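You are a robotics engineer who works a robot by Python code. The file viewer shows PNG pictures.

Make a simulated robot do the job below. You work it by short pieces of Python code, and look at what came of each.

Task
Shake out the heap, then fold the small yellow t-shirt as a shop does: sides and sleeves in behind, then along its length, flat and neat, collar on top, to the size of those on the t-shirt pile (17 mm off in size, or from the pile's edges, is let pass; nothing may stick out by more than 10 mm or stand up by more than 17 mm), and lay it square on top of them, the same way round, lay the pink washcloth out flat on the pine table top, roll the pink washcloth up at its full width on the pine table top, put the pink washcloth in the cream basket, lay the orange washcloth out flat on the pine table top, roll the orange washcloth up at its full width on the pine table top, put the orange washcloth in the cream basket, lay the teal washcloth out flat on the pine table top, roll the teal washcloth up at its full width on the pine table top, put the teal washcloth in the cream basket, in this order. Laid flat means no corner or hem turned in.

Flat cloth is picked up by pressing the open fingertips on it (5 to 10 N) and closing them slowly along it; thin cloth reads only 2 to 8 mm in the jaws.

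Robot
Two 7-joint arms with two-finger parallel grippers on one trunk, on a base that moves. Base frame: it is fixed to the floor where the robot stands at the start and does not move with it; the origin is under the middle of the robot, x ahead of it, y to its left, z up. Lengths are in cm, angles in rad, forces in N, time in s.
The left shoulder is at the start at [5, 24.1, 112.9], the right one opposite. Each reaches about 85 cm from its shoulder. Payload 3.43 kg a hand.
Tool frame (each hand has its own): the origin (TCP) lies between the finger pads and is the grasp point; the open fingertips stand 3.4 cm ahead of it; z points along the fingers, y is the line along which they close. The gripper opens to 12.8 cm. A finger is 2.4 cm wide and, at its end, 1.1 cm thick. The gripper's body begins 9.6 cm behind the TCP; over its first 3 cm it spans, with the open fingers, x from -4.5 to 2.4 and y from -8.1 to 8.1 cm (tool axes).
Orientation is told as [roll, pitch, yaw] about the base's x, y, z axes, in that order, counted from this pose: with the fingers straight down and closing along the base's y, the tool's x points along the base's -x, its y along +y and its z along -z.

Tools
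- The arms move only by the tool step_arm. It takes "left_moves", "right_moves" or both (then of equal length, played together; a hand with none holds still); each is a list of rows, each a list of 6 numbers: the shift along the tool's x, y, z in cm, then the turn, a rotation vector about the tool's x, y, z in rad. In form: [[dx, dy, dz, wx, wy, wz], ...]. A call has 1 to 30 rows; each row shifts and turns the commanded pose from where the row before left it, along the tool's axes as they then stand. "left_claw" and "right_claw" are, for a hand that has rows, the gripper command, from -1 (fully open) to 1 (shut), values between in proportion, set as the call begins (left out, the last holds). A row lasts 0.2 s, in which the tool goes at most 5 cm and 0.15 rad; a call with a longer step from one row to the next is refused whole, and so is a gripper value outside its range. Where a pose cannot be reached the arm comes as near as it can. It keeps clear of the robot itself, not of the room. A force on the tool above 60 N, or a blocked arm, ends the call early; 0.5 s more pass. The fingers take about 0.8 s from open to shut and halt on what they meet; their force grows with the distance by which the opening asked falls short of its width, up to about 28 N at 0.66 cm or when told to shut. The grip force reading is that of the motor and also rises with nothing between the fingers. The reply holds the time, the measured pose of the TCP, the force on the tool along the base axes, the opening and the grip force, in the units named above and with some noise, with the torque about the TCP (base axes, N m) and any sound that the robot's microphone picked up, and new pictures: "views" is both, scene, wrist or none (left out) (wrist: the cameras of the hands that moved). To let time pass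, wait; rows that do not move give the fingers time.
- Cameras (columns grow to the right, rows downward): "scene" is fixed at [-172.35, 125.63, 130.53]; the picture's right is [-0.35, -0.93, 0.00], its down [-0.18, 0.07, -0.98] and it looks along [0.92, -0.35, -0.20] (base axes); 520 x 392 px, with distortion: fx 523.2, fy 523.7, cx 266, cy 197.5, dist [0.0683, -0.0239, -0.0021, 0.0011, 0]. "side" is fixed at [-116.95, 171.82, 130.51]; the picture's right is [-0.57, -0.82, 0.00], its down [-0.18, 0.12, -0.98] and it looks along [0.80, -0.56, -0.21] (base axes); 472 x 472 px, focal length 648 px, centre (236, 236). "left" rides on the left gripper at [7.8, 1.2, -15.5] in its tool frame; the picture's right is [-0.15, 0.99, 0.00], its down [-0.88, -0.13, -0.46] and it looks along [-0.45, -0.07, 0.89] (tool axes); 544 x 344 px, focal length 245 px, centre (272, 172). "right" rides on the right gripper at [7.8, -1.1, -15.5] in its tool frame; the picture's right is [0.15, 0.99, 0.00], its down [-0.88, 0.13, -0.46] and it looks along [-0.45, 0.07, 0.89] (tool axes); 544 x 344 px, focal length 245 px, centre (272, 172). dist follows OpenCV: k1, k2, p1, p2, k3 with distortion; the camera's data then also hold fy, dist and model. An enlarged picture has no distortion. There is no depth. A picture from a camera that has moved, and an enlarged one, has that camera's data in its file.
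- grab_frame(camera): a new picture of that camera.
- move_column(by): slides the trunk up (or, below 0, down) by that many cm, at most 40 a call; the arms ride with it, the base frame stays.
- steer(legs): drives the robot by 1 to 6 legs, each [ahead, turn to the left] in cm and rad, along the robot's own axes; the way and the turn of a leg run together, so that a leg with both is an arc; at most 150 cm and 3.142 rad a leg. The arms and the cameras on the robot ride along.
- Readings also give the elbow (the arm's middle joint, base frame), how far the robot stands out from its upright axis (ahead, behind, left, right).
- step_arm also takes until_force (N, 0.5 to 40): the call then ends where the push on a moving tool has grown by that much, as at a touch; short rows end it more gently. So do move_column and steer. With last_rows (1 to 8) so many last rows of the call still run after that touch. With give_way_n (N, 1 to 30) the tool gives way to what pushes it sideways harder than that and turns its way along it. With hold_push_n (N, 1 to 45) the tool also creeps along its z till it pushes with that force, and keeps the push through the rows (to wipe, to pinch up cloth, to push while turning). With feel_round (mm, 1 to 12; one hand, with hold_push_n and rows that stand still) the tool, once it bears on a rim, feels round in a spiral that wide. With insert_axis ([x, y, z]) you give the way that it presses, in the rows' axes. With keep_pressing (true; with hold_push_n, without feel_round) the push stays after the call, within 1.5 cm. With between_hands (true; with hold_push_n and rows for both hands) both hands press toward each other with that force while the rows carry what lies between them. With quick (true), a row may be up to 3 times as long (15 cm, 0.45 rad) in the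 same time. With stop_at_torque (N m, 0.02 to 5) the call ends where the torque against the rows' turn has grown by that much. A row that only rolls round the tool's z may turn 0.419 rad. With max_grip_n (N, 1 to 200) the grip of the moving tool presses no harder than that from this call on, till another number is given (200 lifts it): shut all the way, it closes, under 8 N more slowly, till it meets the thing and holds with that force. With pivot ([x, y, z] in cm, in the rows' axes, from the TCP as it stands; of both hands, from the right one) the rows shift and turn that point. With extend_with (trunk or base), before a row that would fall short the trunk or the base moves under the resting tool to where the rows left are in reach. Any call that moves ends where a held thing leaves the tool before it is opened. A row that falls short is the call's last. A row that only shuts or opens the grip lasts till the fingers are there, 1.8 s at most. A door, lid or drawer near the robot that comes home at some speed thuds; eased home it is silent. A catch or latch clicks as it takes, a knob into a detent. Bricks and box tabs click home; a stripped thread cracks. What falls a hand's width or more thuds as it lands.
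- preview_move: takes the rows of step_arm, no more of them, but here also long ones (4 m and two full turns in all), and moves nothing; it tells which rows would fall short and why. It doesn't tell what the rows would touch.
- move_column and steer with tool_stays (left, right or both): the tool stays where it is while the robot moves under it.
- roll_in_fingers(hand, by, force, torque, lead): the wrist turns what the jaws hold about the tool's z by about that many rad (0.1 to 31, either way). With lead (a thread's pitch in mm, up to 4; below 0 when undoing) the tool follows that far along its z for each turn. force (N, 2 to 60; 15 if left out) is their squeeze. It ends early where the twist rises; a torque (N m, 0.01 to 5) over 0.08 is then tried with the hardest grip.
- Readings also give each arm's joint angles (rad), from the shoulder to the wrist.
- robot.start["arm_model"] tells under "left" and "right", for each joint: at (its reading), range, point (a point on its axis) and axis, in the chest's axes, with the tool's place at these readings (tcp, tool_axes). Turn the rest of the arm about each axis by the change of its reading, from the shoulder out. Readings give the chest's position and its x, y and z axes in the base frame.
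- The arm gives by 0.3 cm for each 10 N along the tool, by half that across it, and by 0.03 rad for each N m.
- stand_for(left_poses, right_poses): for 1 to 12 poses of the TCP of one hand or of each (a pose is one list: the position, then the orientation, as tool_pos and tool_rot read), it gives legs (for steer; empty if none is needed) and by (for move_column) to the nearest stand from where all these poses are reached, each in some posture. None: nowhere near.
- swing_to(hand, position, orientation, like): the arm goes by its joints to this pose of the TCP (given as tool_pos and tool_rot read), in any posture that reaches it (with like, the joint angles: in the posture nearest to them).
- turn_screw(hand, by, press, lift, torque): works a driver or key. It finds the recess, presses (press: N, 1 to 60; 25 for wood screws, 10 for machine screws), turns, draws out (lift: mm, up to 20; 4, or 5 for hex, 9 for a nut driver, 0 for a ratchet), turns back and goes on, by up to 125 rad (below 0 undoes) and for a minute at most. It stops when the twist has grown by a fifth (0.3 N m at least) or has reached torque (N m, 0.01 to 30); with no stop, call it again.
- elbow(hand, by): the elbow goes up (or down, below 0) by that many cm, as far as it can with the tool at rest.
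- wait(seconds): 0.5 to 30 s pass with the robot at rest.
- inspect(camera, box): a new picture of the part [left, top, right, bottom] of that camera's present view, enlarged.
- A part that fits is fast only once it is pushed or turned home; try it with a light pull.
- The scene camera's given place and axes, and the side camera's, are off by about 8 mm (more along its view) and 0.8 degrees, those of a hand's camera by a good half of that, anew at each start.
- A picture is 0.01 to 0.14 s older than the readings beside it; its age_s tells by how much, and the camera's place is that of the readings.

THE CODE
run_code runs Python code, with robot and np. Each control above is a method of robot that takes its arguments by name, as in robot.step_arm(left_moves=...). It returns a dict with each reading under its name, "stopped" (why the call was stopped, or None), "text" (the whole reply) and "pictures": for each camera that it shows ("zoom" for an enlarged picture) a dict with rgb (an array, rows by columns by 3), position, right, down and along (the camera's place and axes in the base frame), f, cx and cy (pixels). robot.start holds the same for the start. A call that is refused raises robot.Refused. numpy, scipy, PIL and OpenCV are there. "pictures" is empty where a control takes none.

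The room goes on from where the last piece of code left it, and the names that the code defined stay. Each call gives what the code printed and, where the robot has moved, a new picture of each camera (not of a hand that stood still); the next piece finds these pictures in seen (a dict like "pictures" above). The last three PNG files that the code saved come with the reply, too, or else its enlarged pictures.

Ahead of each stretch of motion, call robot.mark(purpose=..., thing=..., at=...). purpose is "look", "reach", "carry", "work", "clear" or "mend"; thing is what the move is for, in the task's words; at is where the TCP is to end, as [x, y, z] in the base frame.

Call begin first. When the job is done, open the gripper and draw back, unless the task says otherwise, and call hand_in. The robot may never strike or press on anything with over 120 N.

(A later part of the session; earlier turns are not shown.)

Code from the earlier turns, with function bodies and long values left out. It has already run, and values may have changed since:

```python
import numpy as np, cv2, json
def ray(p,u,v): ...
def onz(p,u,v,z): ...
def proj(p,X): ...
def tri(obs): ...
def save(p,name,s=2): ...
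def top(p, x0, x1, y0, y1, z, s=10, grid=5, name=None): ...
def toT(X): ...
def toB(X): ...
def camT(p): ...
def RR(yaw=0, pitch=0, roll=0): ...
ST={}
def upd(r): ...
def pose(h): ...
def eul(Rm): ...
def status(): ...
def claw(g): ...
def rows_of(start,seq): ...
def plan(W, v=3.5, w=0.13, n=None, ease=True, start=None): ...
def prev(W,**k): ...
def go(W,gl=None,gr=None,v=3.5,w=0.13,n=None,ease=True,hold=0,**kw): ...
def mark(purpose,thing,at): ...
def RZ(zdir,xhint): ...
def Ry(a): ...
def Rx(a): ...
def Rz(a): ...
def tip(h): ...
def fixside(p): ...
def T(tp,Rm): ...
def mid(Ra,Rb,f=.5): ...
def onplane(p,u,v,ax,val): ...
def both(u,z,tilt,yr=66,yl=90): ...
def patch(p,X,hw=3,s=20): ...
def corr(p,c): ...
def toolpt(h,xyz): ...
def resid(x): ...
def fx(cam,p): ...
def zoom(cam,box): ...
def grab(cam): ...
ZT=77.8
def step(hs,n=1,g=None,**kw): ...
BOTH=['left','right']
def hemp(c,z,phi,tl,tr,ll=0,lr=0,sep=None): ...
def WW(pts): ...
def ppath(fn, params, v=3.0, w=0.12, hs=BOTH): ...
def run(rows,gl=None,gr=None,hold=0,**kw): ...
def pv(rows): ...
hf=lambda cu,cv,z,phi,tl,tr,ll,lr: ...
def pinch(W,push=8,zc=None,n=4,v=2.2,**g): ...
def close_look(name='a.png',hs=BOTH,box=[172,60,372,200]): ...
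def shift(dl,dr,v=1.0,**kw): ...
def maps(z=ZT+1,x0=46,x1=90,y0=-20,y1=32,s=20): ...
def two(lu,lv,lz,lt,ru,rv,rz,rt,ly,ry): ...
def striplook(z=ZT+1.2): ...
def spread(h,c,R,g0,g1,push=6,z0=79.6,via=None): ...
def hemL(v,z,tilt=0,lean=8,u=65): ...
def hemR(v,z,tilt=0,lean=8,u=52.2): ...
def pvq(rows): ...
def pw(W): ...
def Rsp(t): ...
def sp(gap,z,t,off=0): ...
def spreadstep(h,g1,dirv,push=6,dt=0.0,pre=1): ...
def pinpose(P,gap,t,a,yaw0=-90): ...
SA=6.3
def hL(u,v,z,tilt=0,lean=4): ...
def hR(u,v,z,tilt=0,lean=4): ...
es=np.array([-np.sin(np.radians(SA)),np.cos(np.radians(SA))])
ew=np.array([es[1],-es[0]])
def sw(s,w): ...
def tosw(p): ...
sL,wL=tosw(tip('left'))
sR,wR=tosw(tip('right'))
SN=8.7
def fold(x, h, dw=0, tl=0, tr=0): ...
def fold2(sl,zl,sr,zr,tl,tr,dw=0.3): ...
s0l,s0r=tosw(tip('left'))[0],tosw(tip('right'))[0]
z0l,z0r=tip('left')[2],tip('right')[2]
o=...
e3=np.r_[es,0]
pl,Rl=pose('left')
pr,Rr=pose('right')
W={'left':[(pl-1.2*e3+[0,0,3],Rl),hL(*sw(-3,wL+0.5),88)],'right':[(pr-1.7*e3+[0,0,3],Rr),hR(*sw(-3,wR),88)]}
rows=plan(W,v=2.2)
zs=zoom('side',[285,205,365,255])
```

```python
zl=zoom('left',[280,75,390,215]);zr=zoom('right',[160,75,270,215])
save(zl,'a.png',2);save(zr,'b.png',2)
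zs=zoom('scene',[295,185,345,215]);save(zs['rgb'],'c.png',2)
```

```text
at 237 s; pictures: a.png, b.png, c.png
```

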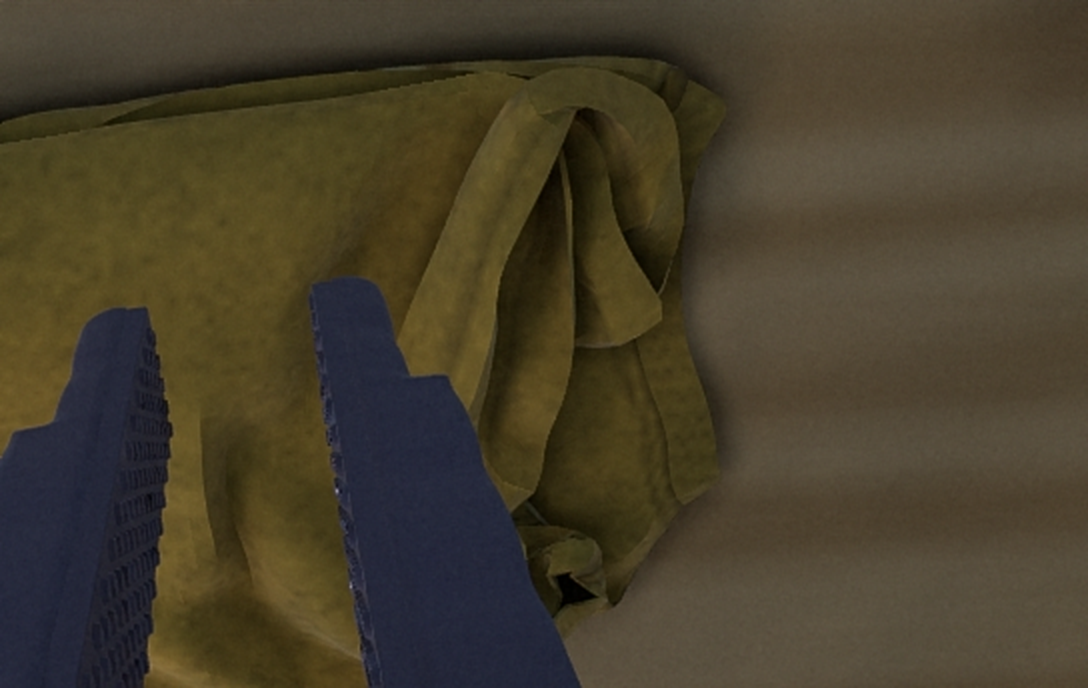

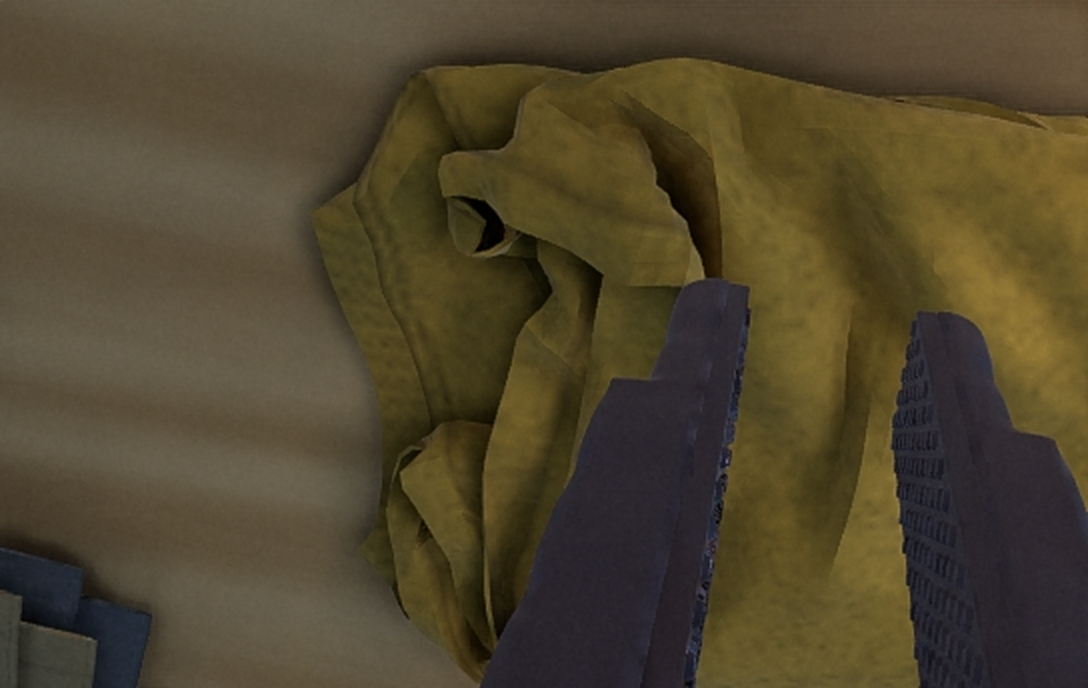

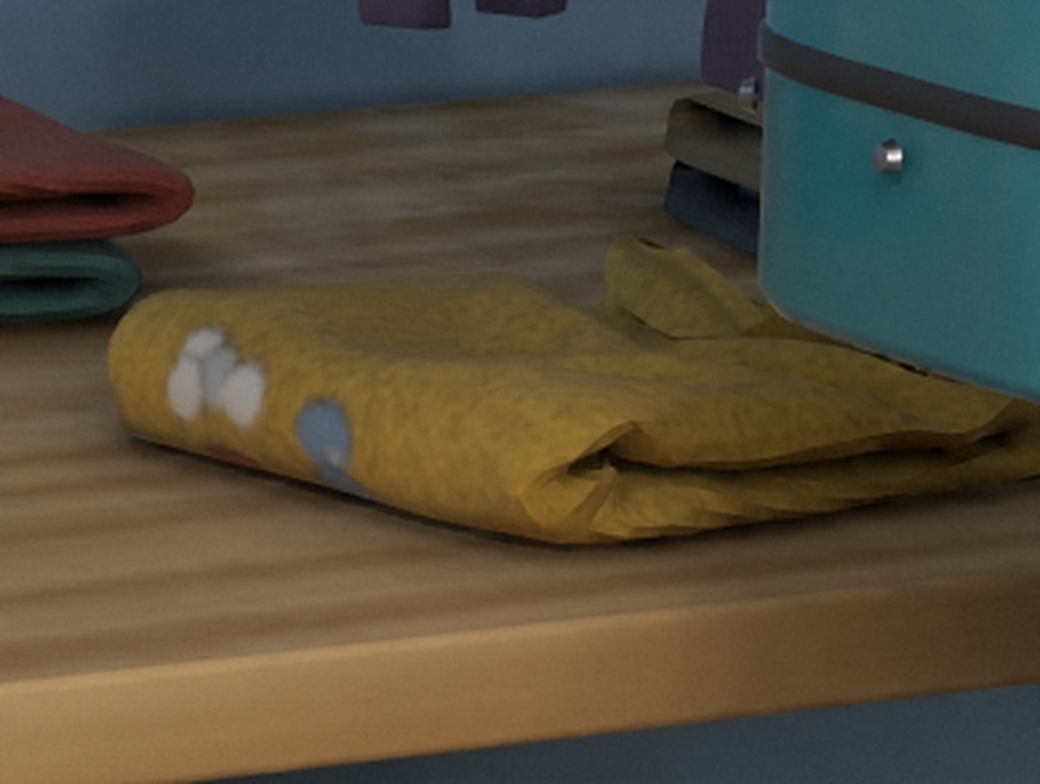

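```python
def pinS(hf,s,w,z,gap,t,lean=5):
    # pin finger's inner edge at (s,w,z); the other finger lies toward -s, raised by the tilt t
    c=sw(s-gap/2*np.cos(np.radians(t)),w);return hf(c[0],c[1],z+gap/2*np.sin(np.radians(t)),-t,lean)
mark('work','small yellow t-shirt',[62,-6,82.5])
wl,wr=6.9,-4.7
W={'left':[pinS(hL,-1,wl,82.5,2.6,7),pinS(hL,-1,wl,79.3,2.6,7)],'right':[pinS(hR,-1,wr,82.5,2.6,7),pinS(hR,-1,wr,79.3,2.6,7)]}
rows=plan(W,v=2.0)
print(pw({'left':W['left']+[pinS(hL,-1,wl,79,12.8,1.6)],'right':W['right']+[pinS(hR,-1,wr,79,12.8,1.6)]}))
if pv(rows):
    run(rows)
    for i in range(3):
        step(BOTH,3 if i==0 else 2,hold_push_n=7)
        print({h:(tip(h).round(2),ST[h+'_ft_force'][2]) for h in BOTH})
        if all(ST[h+'_ft_force'][2]>4.8 for h in BOTH): break
close_look('a.png',box=[150,50,400,220])
zs=zoom('side',[285,205,365,255]);save(zs['rgb'],'c.png',2)
```

```text
OK
6 rows: every row is in reach
{'left': (array([67.14, -1.48, 79.4 ]), 5.1), 'right': (array([55.59, -2.73, 79.29]), 4.6)}
{'left': (array([67.14, -1.49, 79.33]), 5.4), 'right': (array([55.61, -2.77, 79.24]), 5.3)}
at 240 s; pictures: scene, right, left, side, a.png, c.png
```

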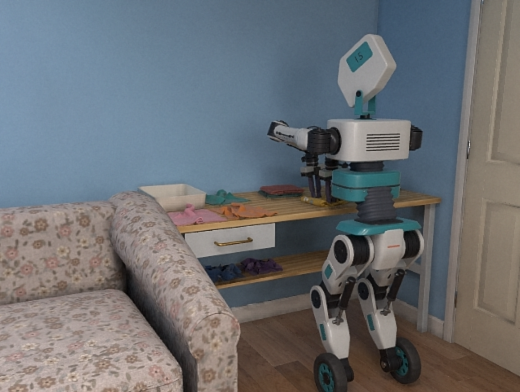

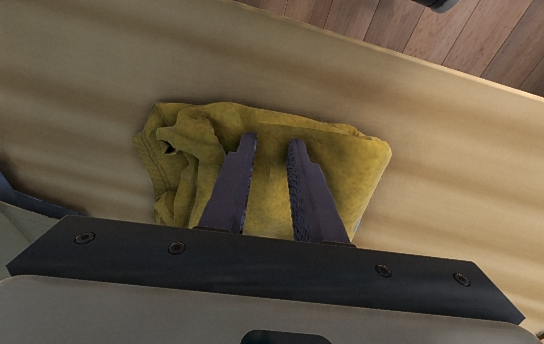

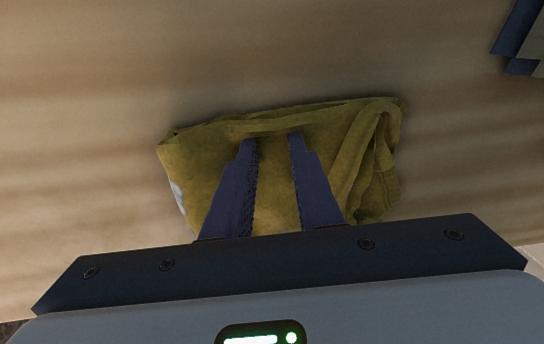

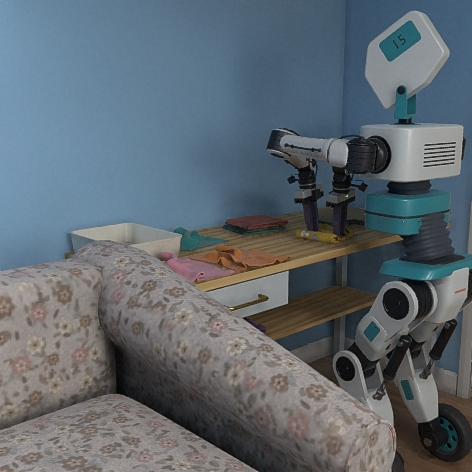

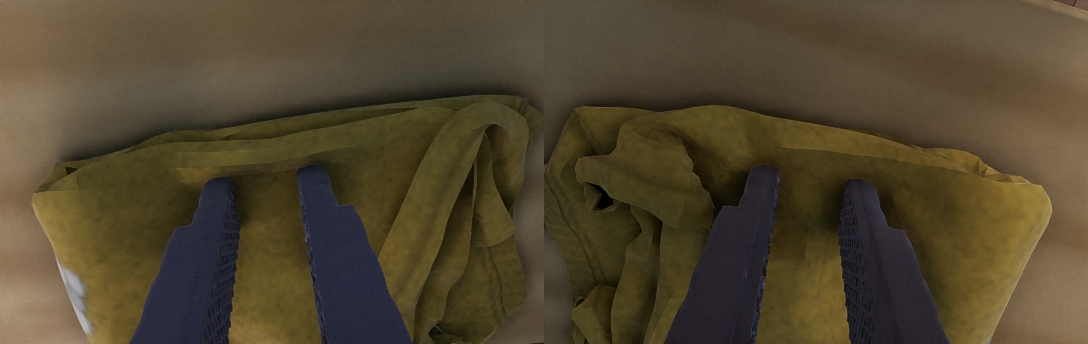

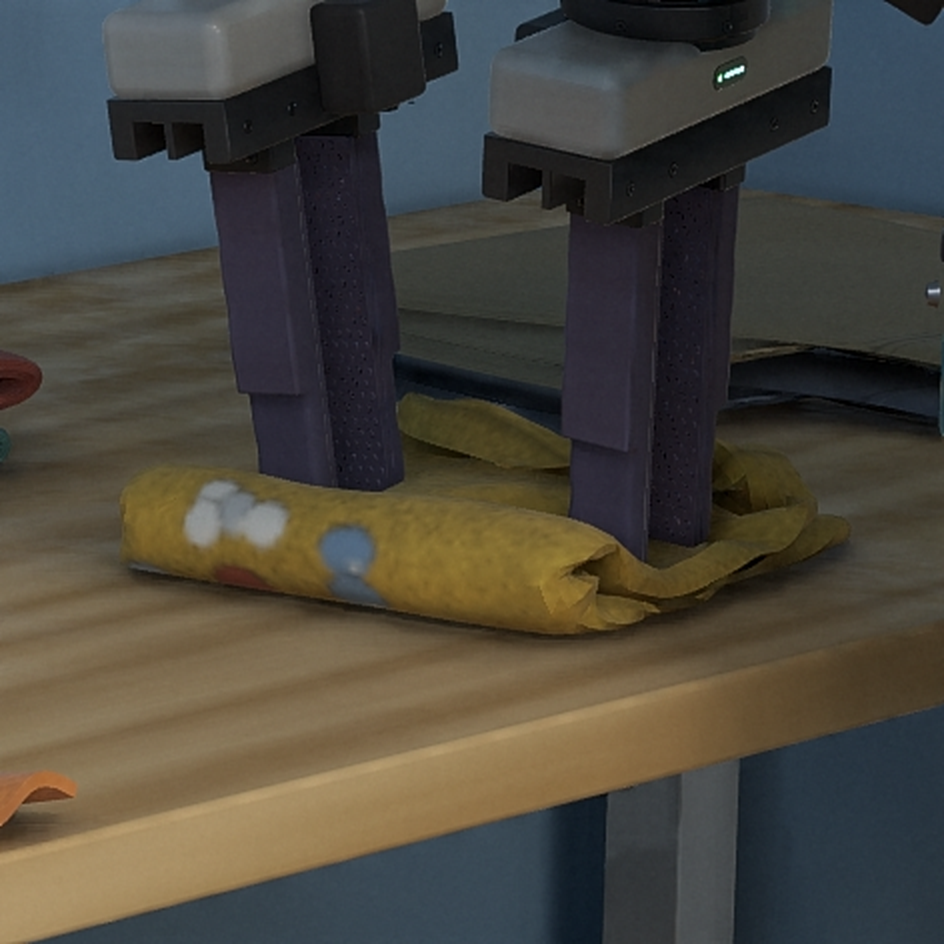

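```python
def sweepto(gap,t,zl=78.9,zr=78.8,s0=-1):
    W={'left':[pinS(hL,s0,wl,zl,gap,t)],'right':[pinS(hR,s0,wr,zr,gap,t)]}
    run(plan(W,n=2,ease=False),gl=gap,gr=gap)
    print(gap,{h:(tip(h).round(2),ST[h+'_ft_force']) for h in BOTH})
sweepto(5.2,5,78.95,78.85);sweepto(7.8,3.4);sweepto(10.2,2.6)
close_look('a.png',box=[130,50,420,230])
zs=zoom('side',[285,205,365,255]);save(zs['rgb'],'c.png',2)
```

```text
5.2 {'left': (array([67.16, -2.9 , 79.27]), [0.5, 2.0, 6.8]), 'right': (array([55.71, -4.1 , 79.17]), [-0.2, -0.8, 6.7])}
7.8 {'left': (array([67.39, -3.92, 79.19]), [-2.7, 4.6, 8.5]), 'right': (array([55.84, -5.08, 79.1 ]), [1.0, 2.2, 9.6])}
10.2 {'left': (array([67.59, -5.51, 79.22]), [-1.6, 1.3, 9.2]), 'right': (array([56.02, -6.73, 79.09]), [0.7, 0.3, 9.6])}
at 243 s; pictures: scene, right, left, side, a.png, c.png
```

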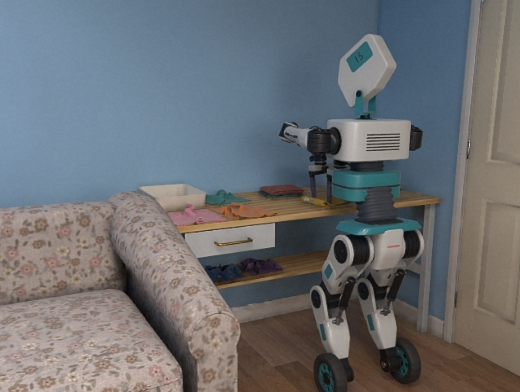

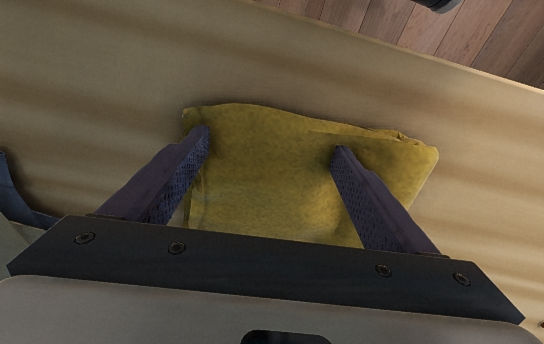

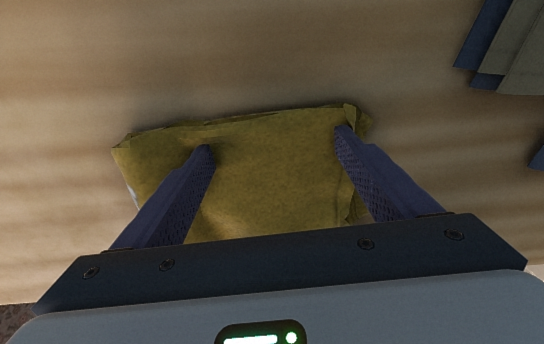

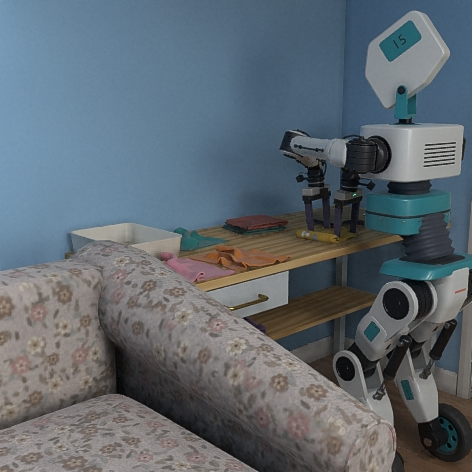

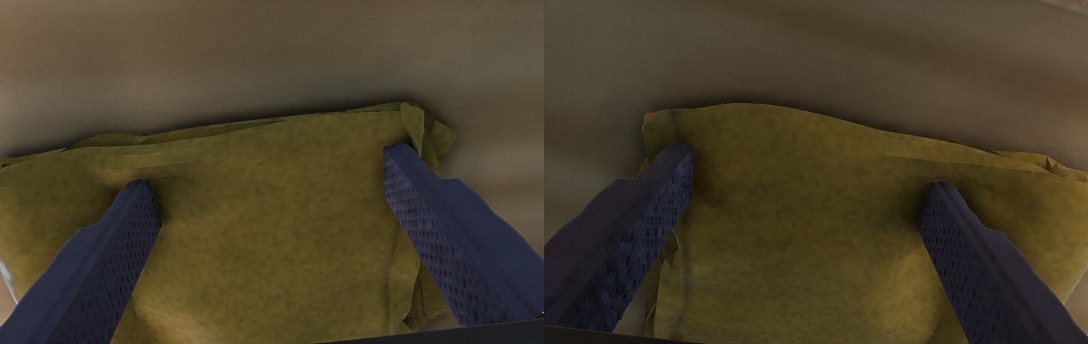

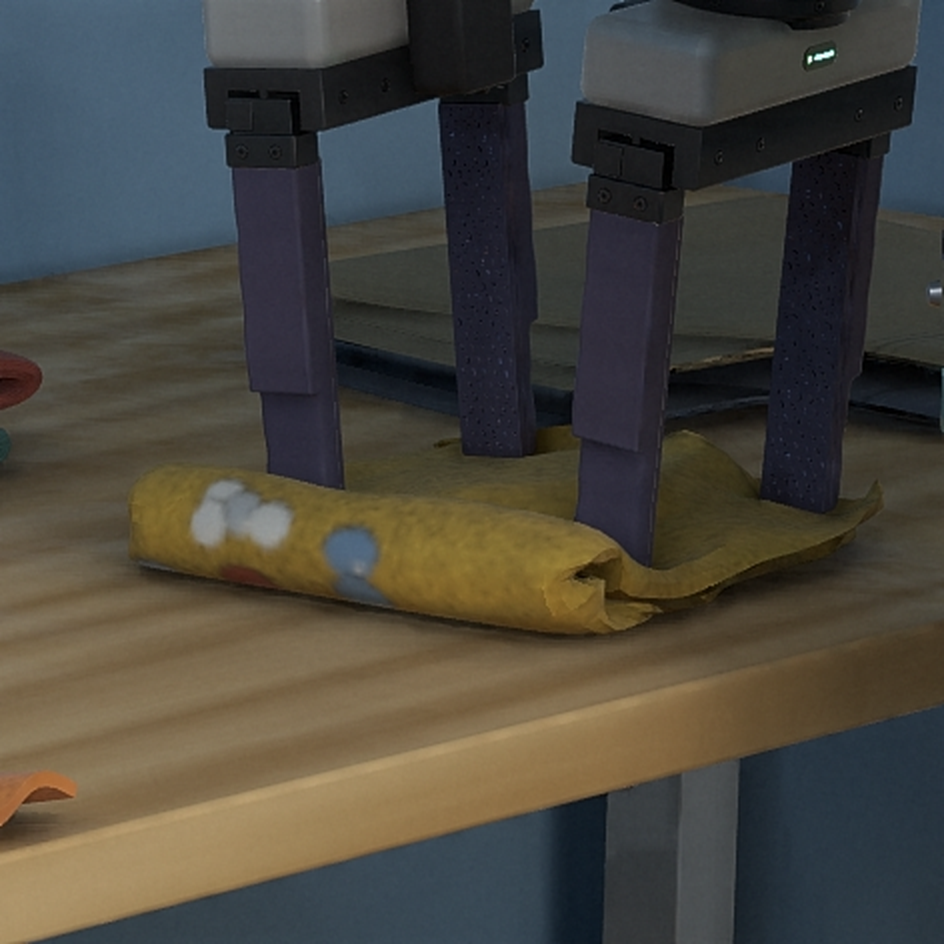

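```python
sweepto(12.8,1.3,78.92,78.82)
mark('clear','small yellow t-shirt',[62,-3,90])
W={'left':[pinS(hL,-1,wl,82,12.8,1.3),hL(*sw(-3,wl+0.6),87.5)],'right':[pinS(hR,-1,wr,82,12.8,1.3),hR(*sw(-3,wr-0.3),87.5)]}
run(plan(W,v=2.5))
g=maps(ZT+1.8,46,76,-20,14,s=28)
zs=zoom('side',[285,205,365,255]);save(zs['rgb'],'c.png',3)
```

```text
12.8 {'left': (array([67.65, -6.47, 79.06]), [-1.3, 1.5, 7.1]), 'right': (array([56.12, -7.81, 79.01]), [1.1, 1.7, 8.6])}
at 246 s; pictures: scene, right, left, side, a.png, b.png, c.png
```

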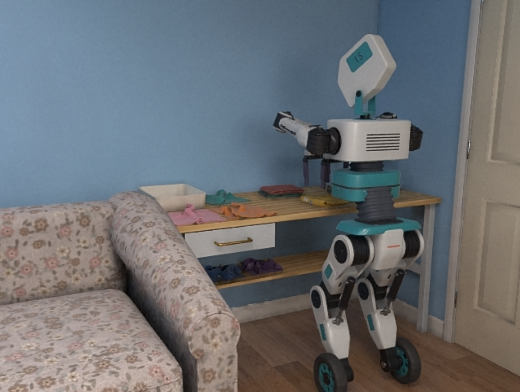

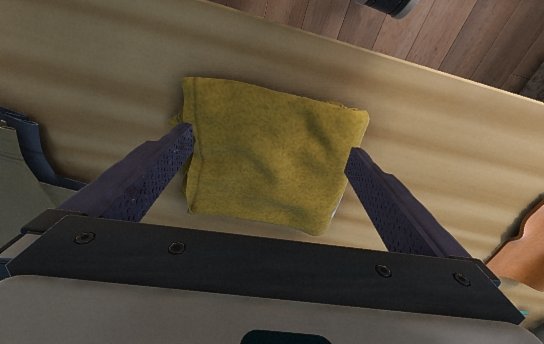

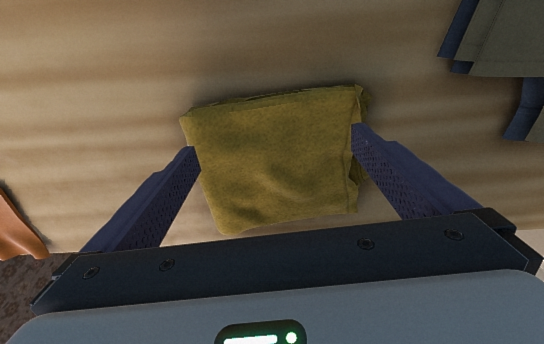

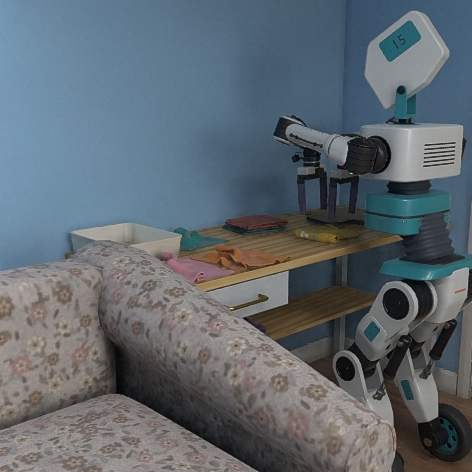

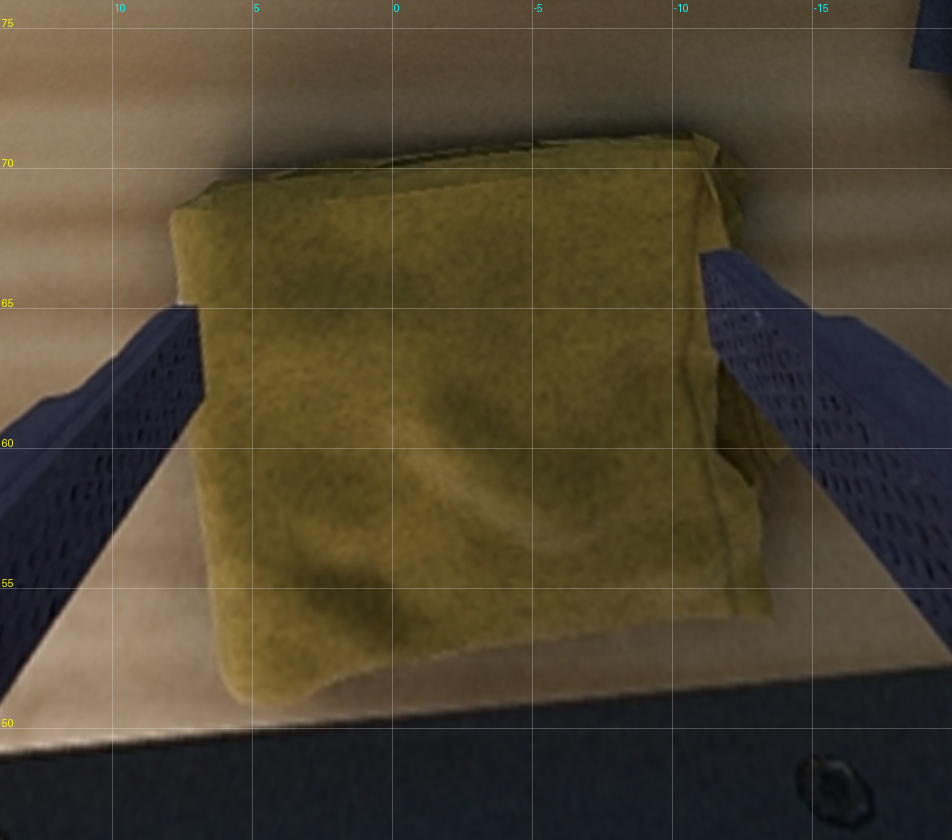

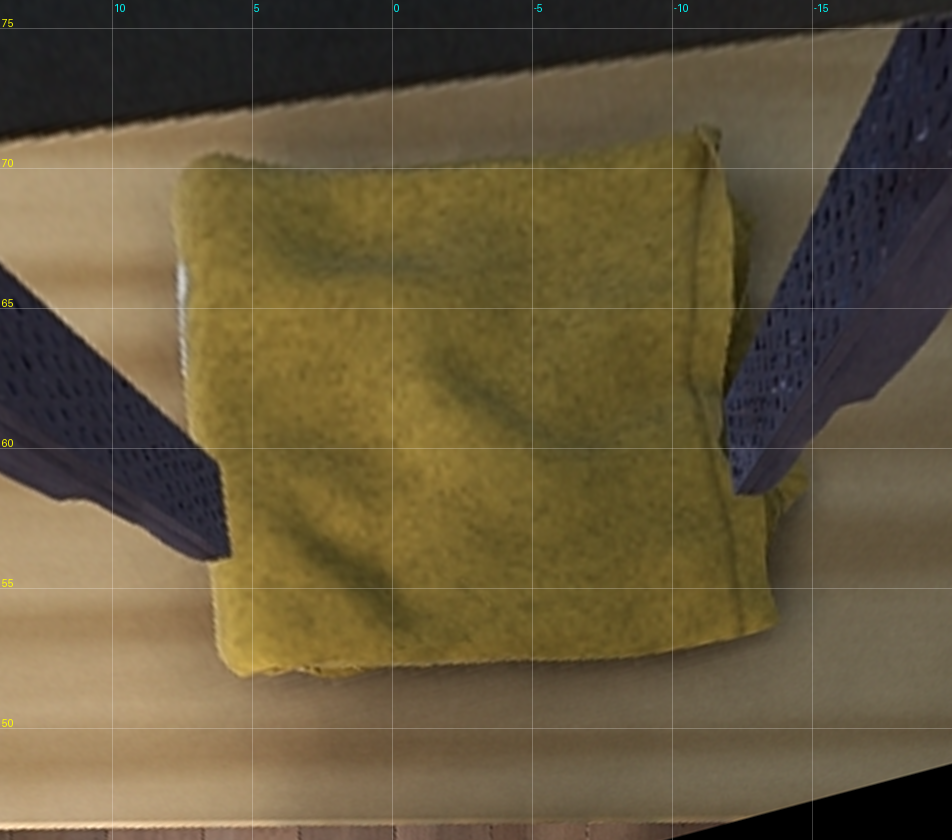

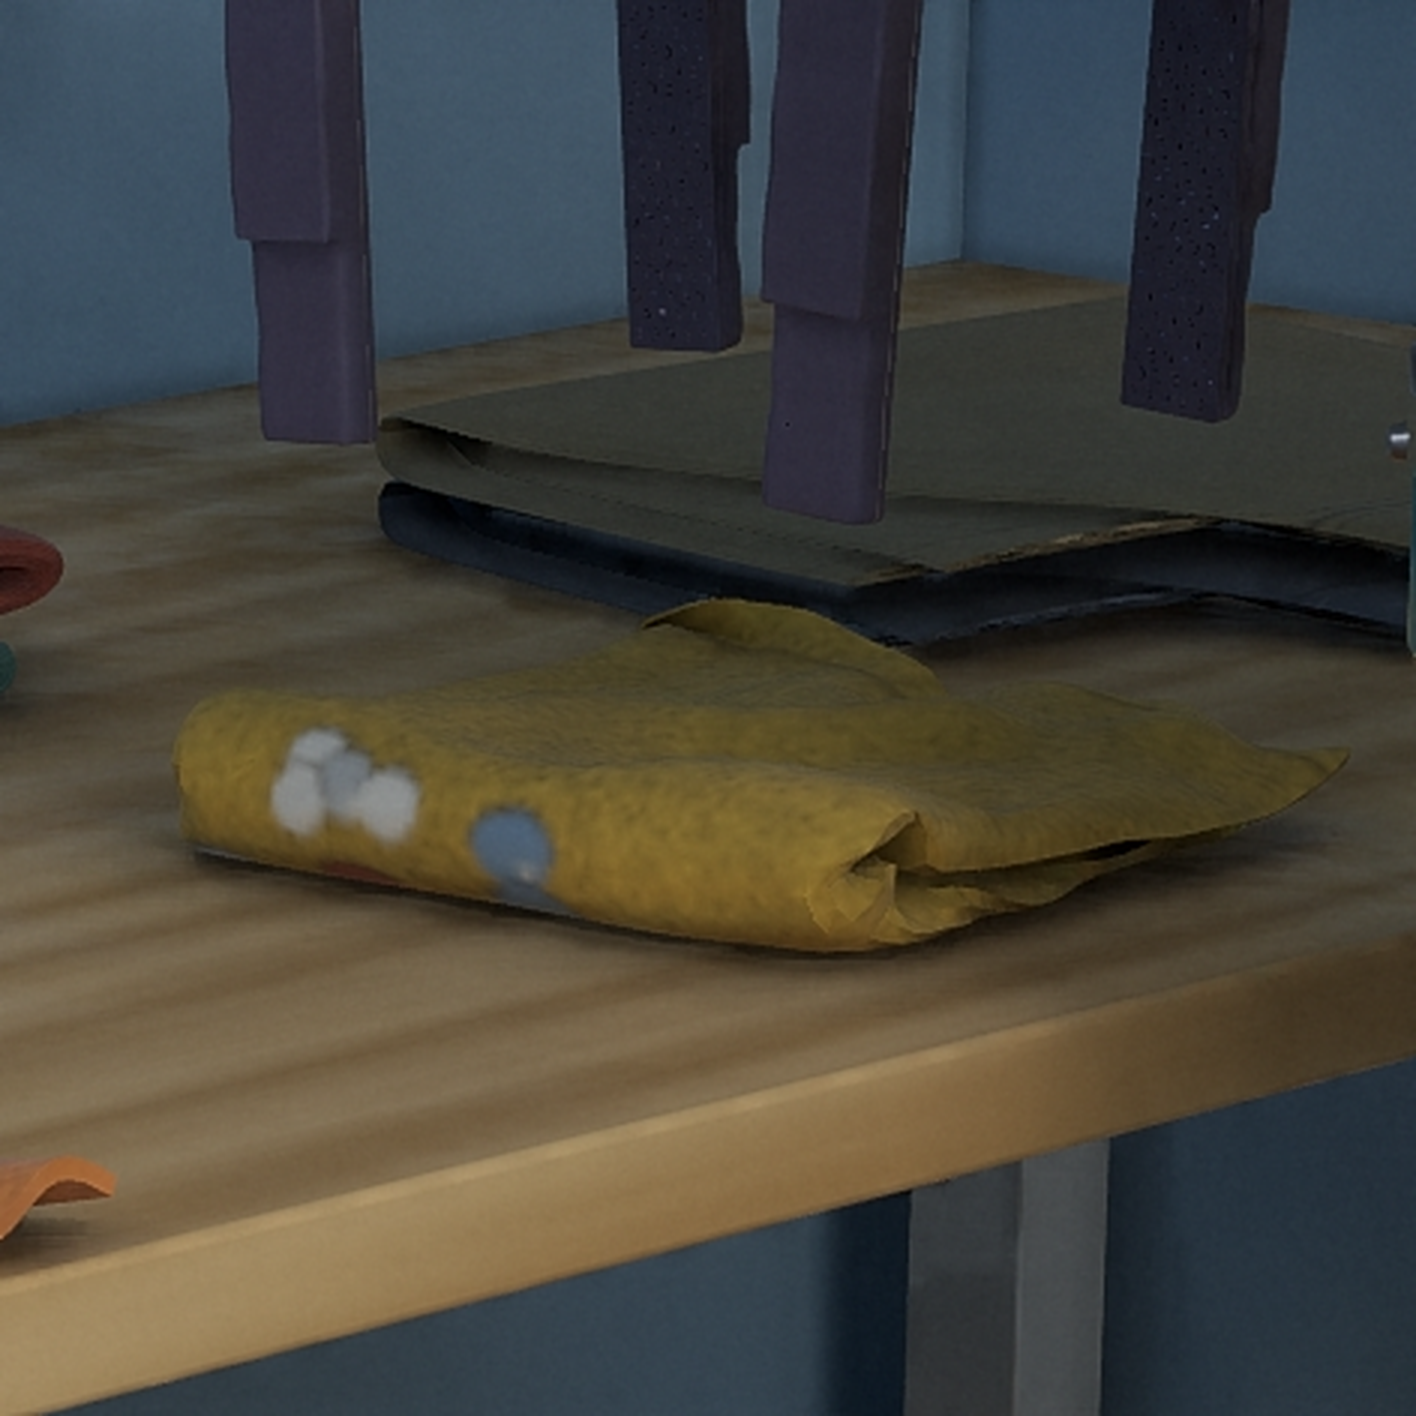

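```python
LEAN=25
def Rg(tau,yaw=SA,lean=LEAN): return Rz(yaw)@Rx(tau)@Ry(-lean)@RR(0)
c=sw(6.1,1.9)
print(c,Rg(-15)[:,2])
for tau in (-15,-10,-5):
    W={'left':[T([68,10,91],RR(180)),T([68,24,93],RR(175)),T([68,30,94],Ry(-10)@RR(170))],
       'right':[T([57,-1,88],Rg(-3,lean=10)),T([c[0]-.3,c[1]+.8,84],Rg(tau)),T([c[0],c[1],79.6],Rg(tau))]}
    print(tau,pvq(plan(W,v=3)))
# pile, measured afresh
gl_=grab('left');top(gl_,70,106,-24,30,81.3,s=20,name='a.png')
```

```text
[61.22  6.27] [ 0.45 -0.19 -0.88]
-15 OK
-10 OK
-5 OK
at 246 s; pictures: scene, side, a.png
```

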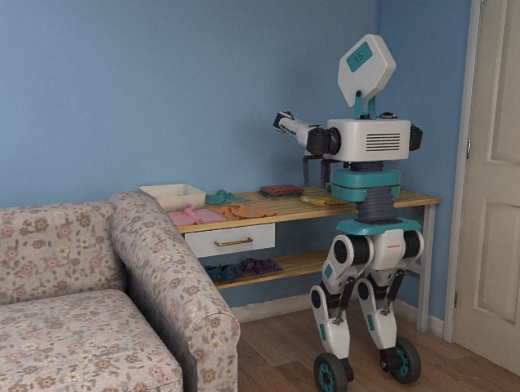

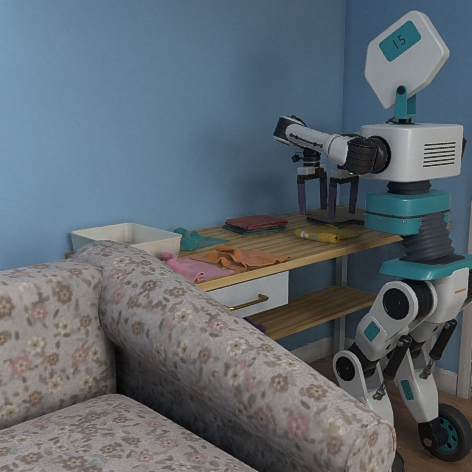

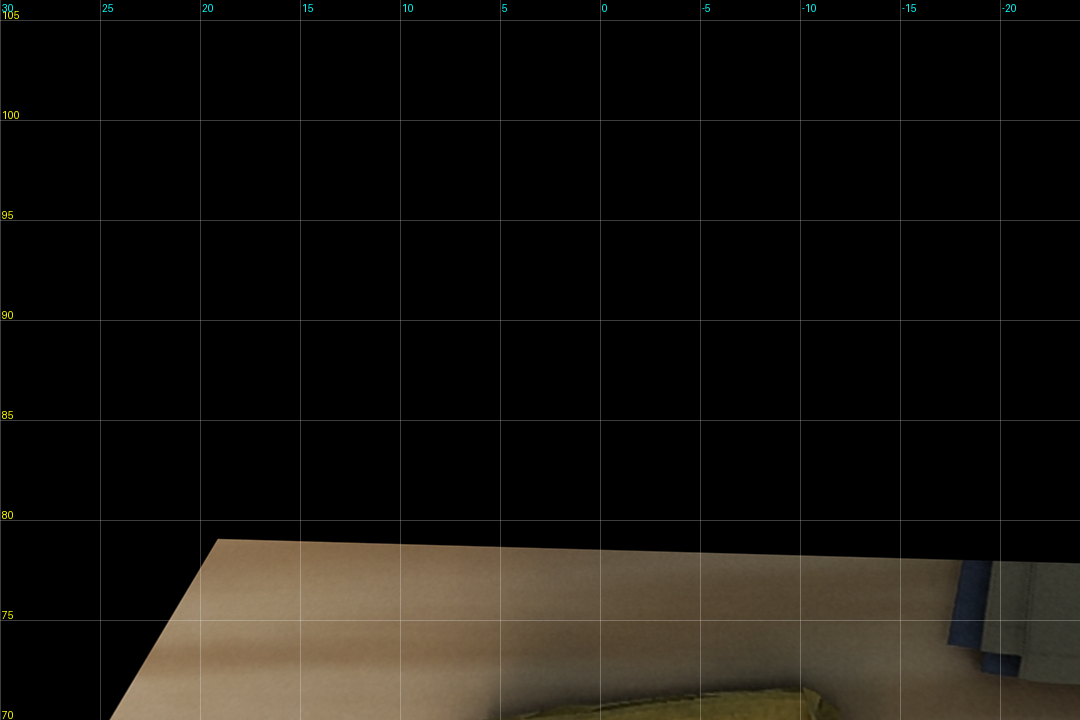

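```python
mark('reach','small yellow t-shirt',[c[0]-1.5,c[1]+.6,82.5])
tau=-14
W={'left':[T([69,10,91],Ry(-8)@RR(182)),T([75,22,95],Ry(-25)@RR(178)),T([78,27,97],Ry(-36)@RR(175))],
   'right':[T([57,-1,88],Rg(-3,lean=10)),T([c[0]-.3,c[1]+.8,84],Rg(tau)),T([c[0],c[1],79.9],Rg(tau))]}
rows=plan(W,v=3)
if pv(rows):
    run(rows,gr=4.3,max_grip_n=200)
    status()
    gl_=grab('left');top(gl_,70,106,-20,34,81.0,s=20,name='a.png')
    save(zoom('right',[150,50,400,220]),'b.png',2)
    zs=zoom('side',[285,205,365,255]);save(zs['rgb'],'c.png',2)
```

```text
13 rows: every row is in reach
left p [76.02 27.06 99.68] ypr [173.7  35.6  -3.7] gap 12.81 gf 0.0 F [-2.3  1.9 -3.6] q [2.133, 0.993, -2.063, 1.986, -1.861, 1.119, 1.028] elb [ 43.  50. 122.]
right p [59.76  6.92 82.86] ypr [ 12.4 -24.  -14.8] gap 4.28 gf 0.0 F [-0.1 -0.5  0.9] q [1.724, -0.192, -1.986, 1.719, -1.881, 1.415, -1.374] elb [ 54. -16. 117.]
t 249.2 stopped None chest [ 19.76   2.29 113.02]
at 249 s; pictures: scene, right, left, side, a.png, b.png, c.png
```

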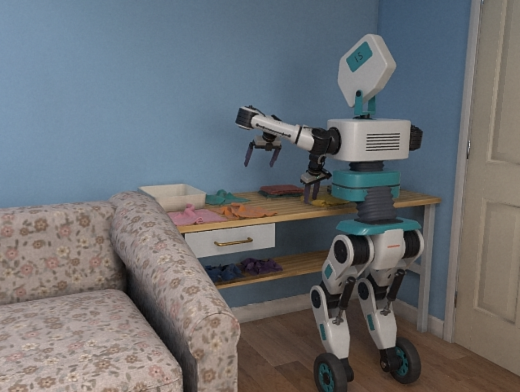

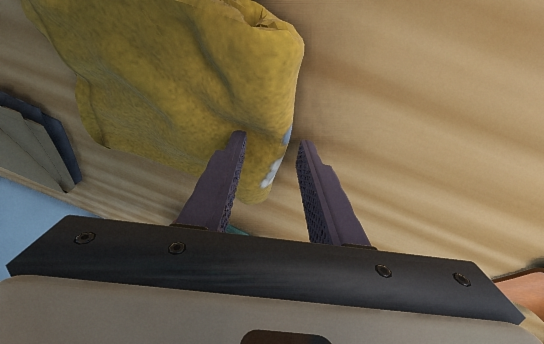

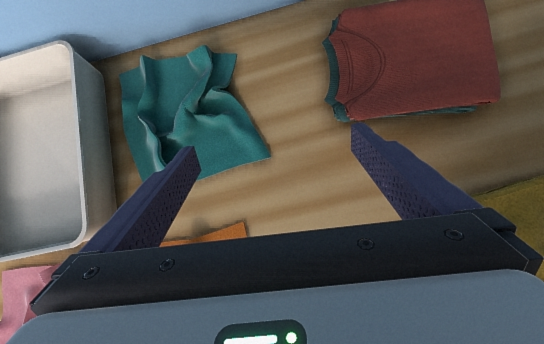

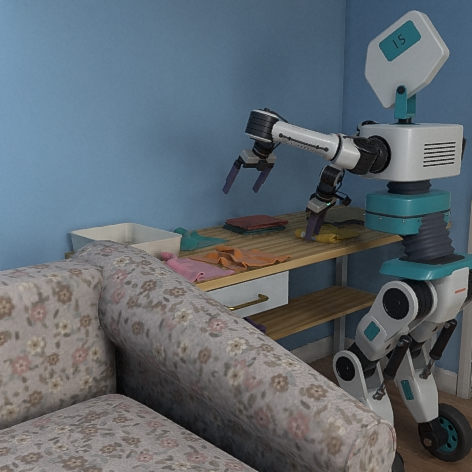

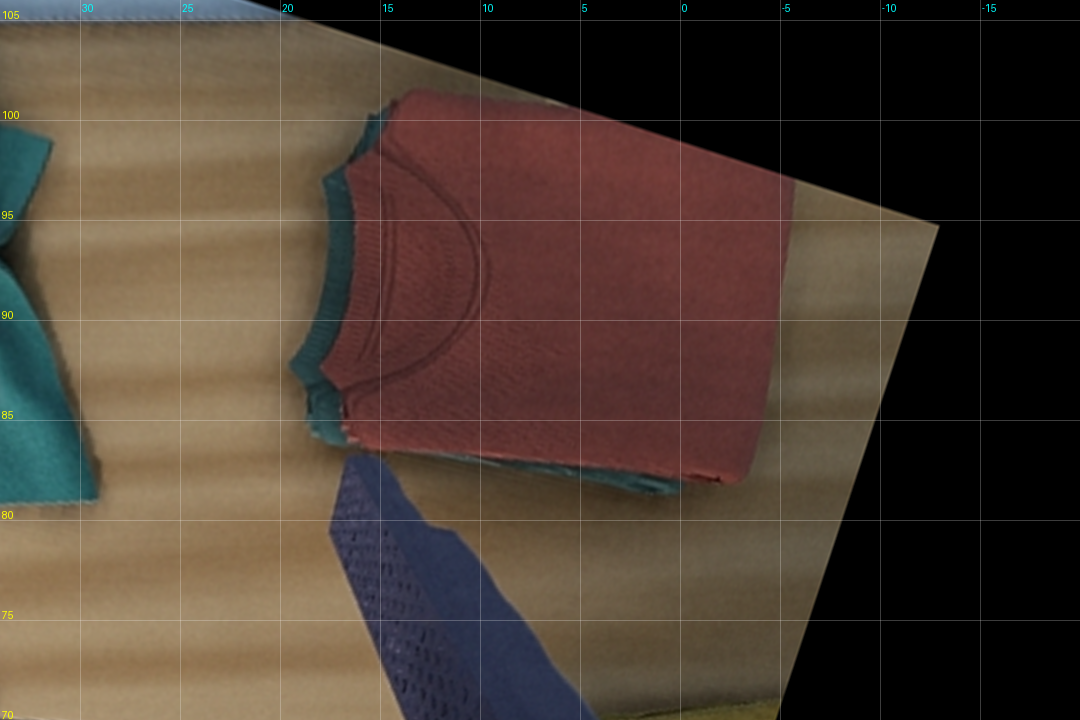

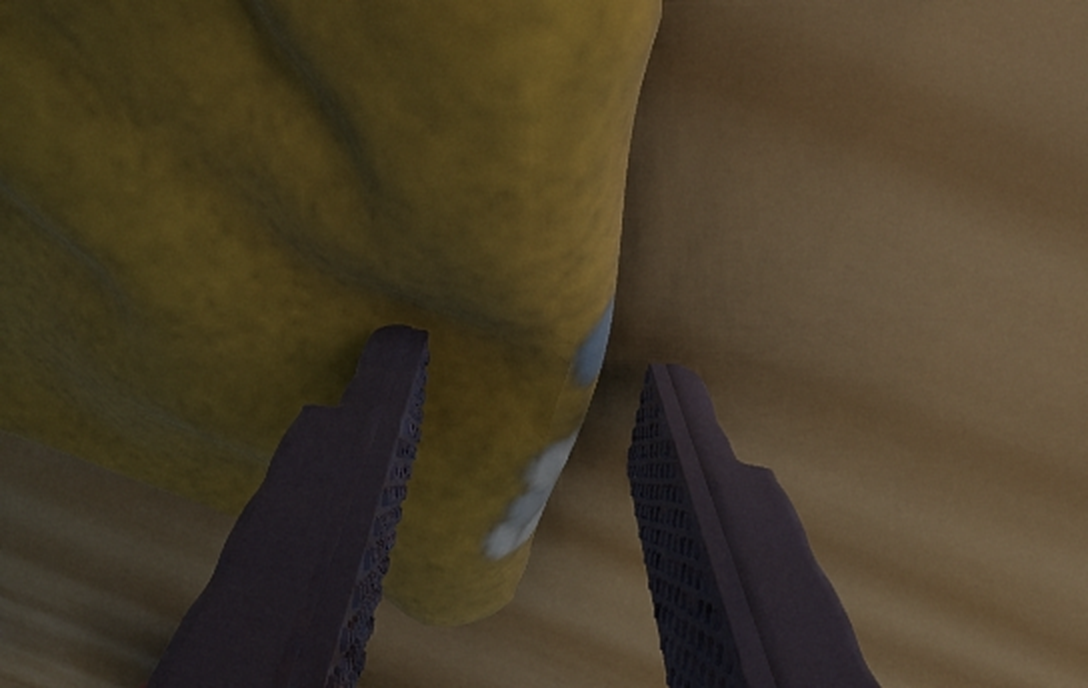

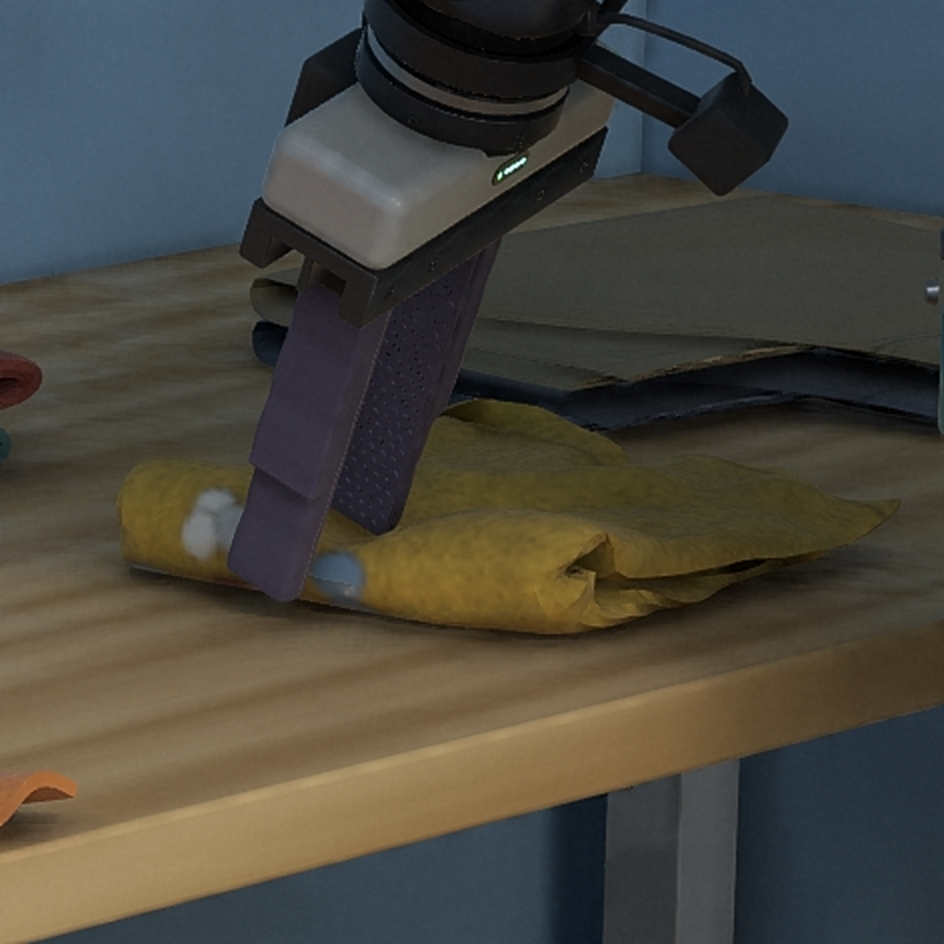

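```python
pinch({'right':[T([c[0],c[1],79.2],Rg(tau))]},push=7,n=3)
save(zoom('right',[150,20,400,200]),'b.png',2)
zs=zoom('side',[285,205,365,255]);save(zs['rgb'],'c.png',2)
```

```text
["right joints allow a turn about the tool's z of: [4.712, -1.571]"]
pressed {'right': (array([61.26,  6.28, 79.2 ]), 6.8)}
closed {'right': (array([61.52,  6.18, 78.81]), 5.5, 0.55)}
at 253 s; pictures: scene, right, side, b.png, c.png
```

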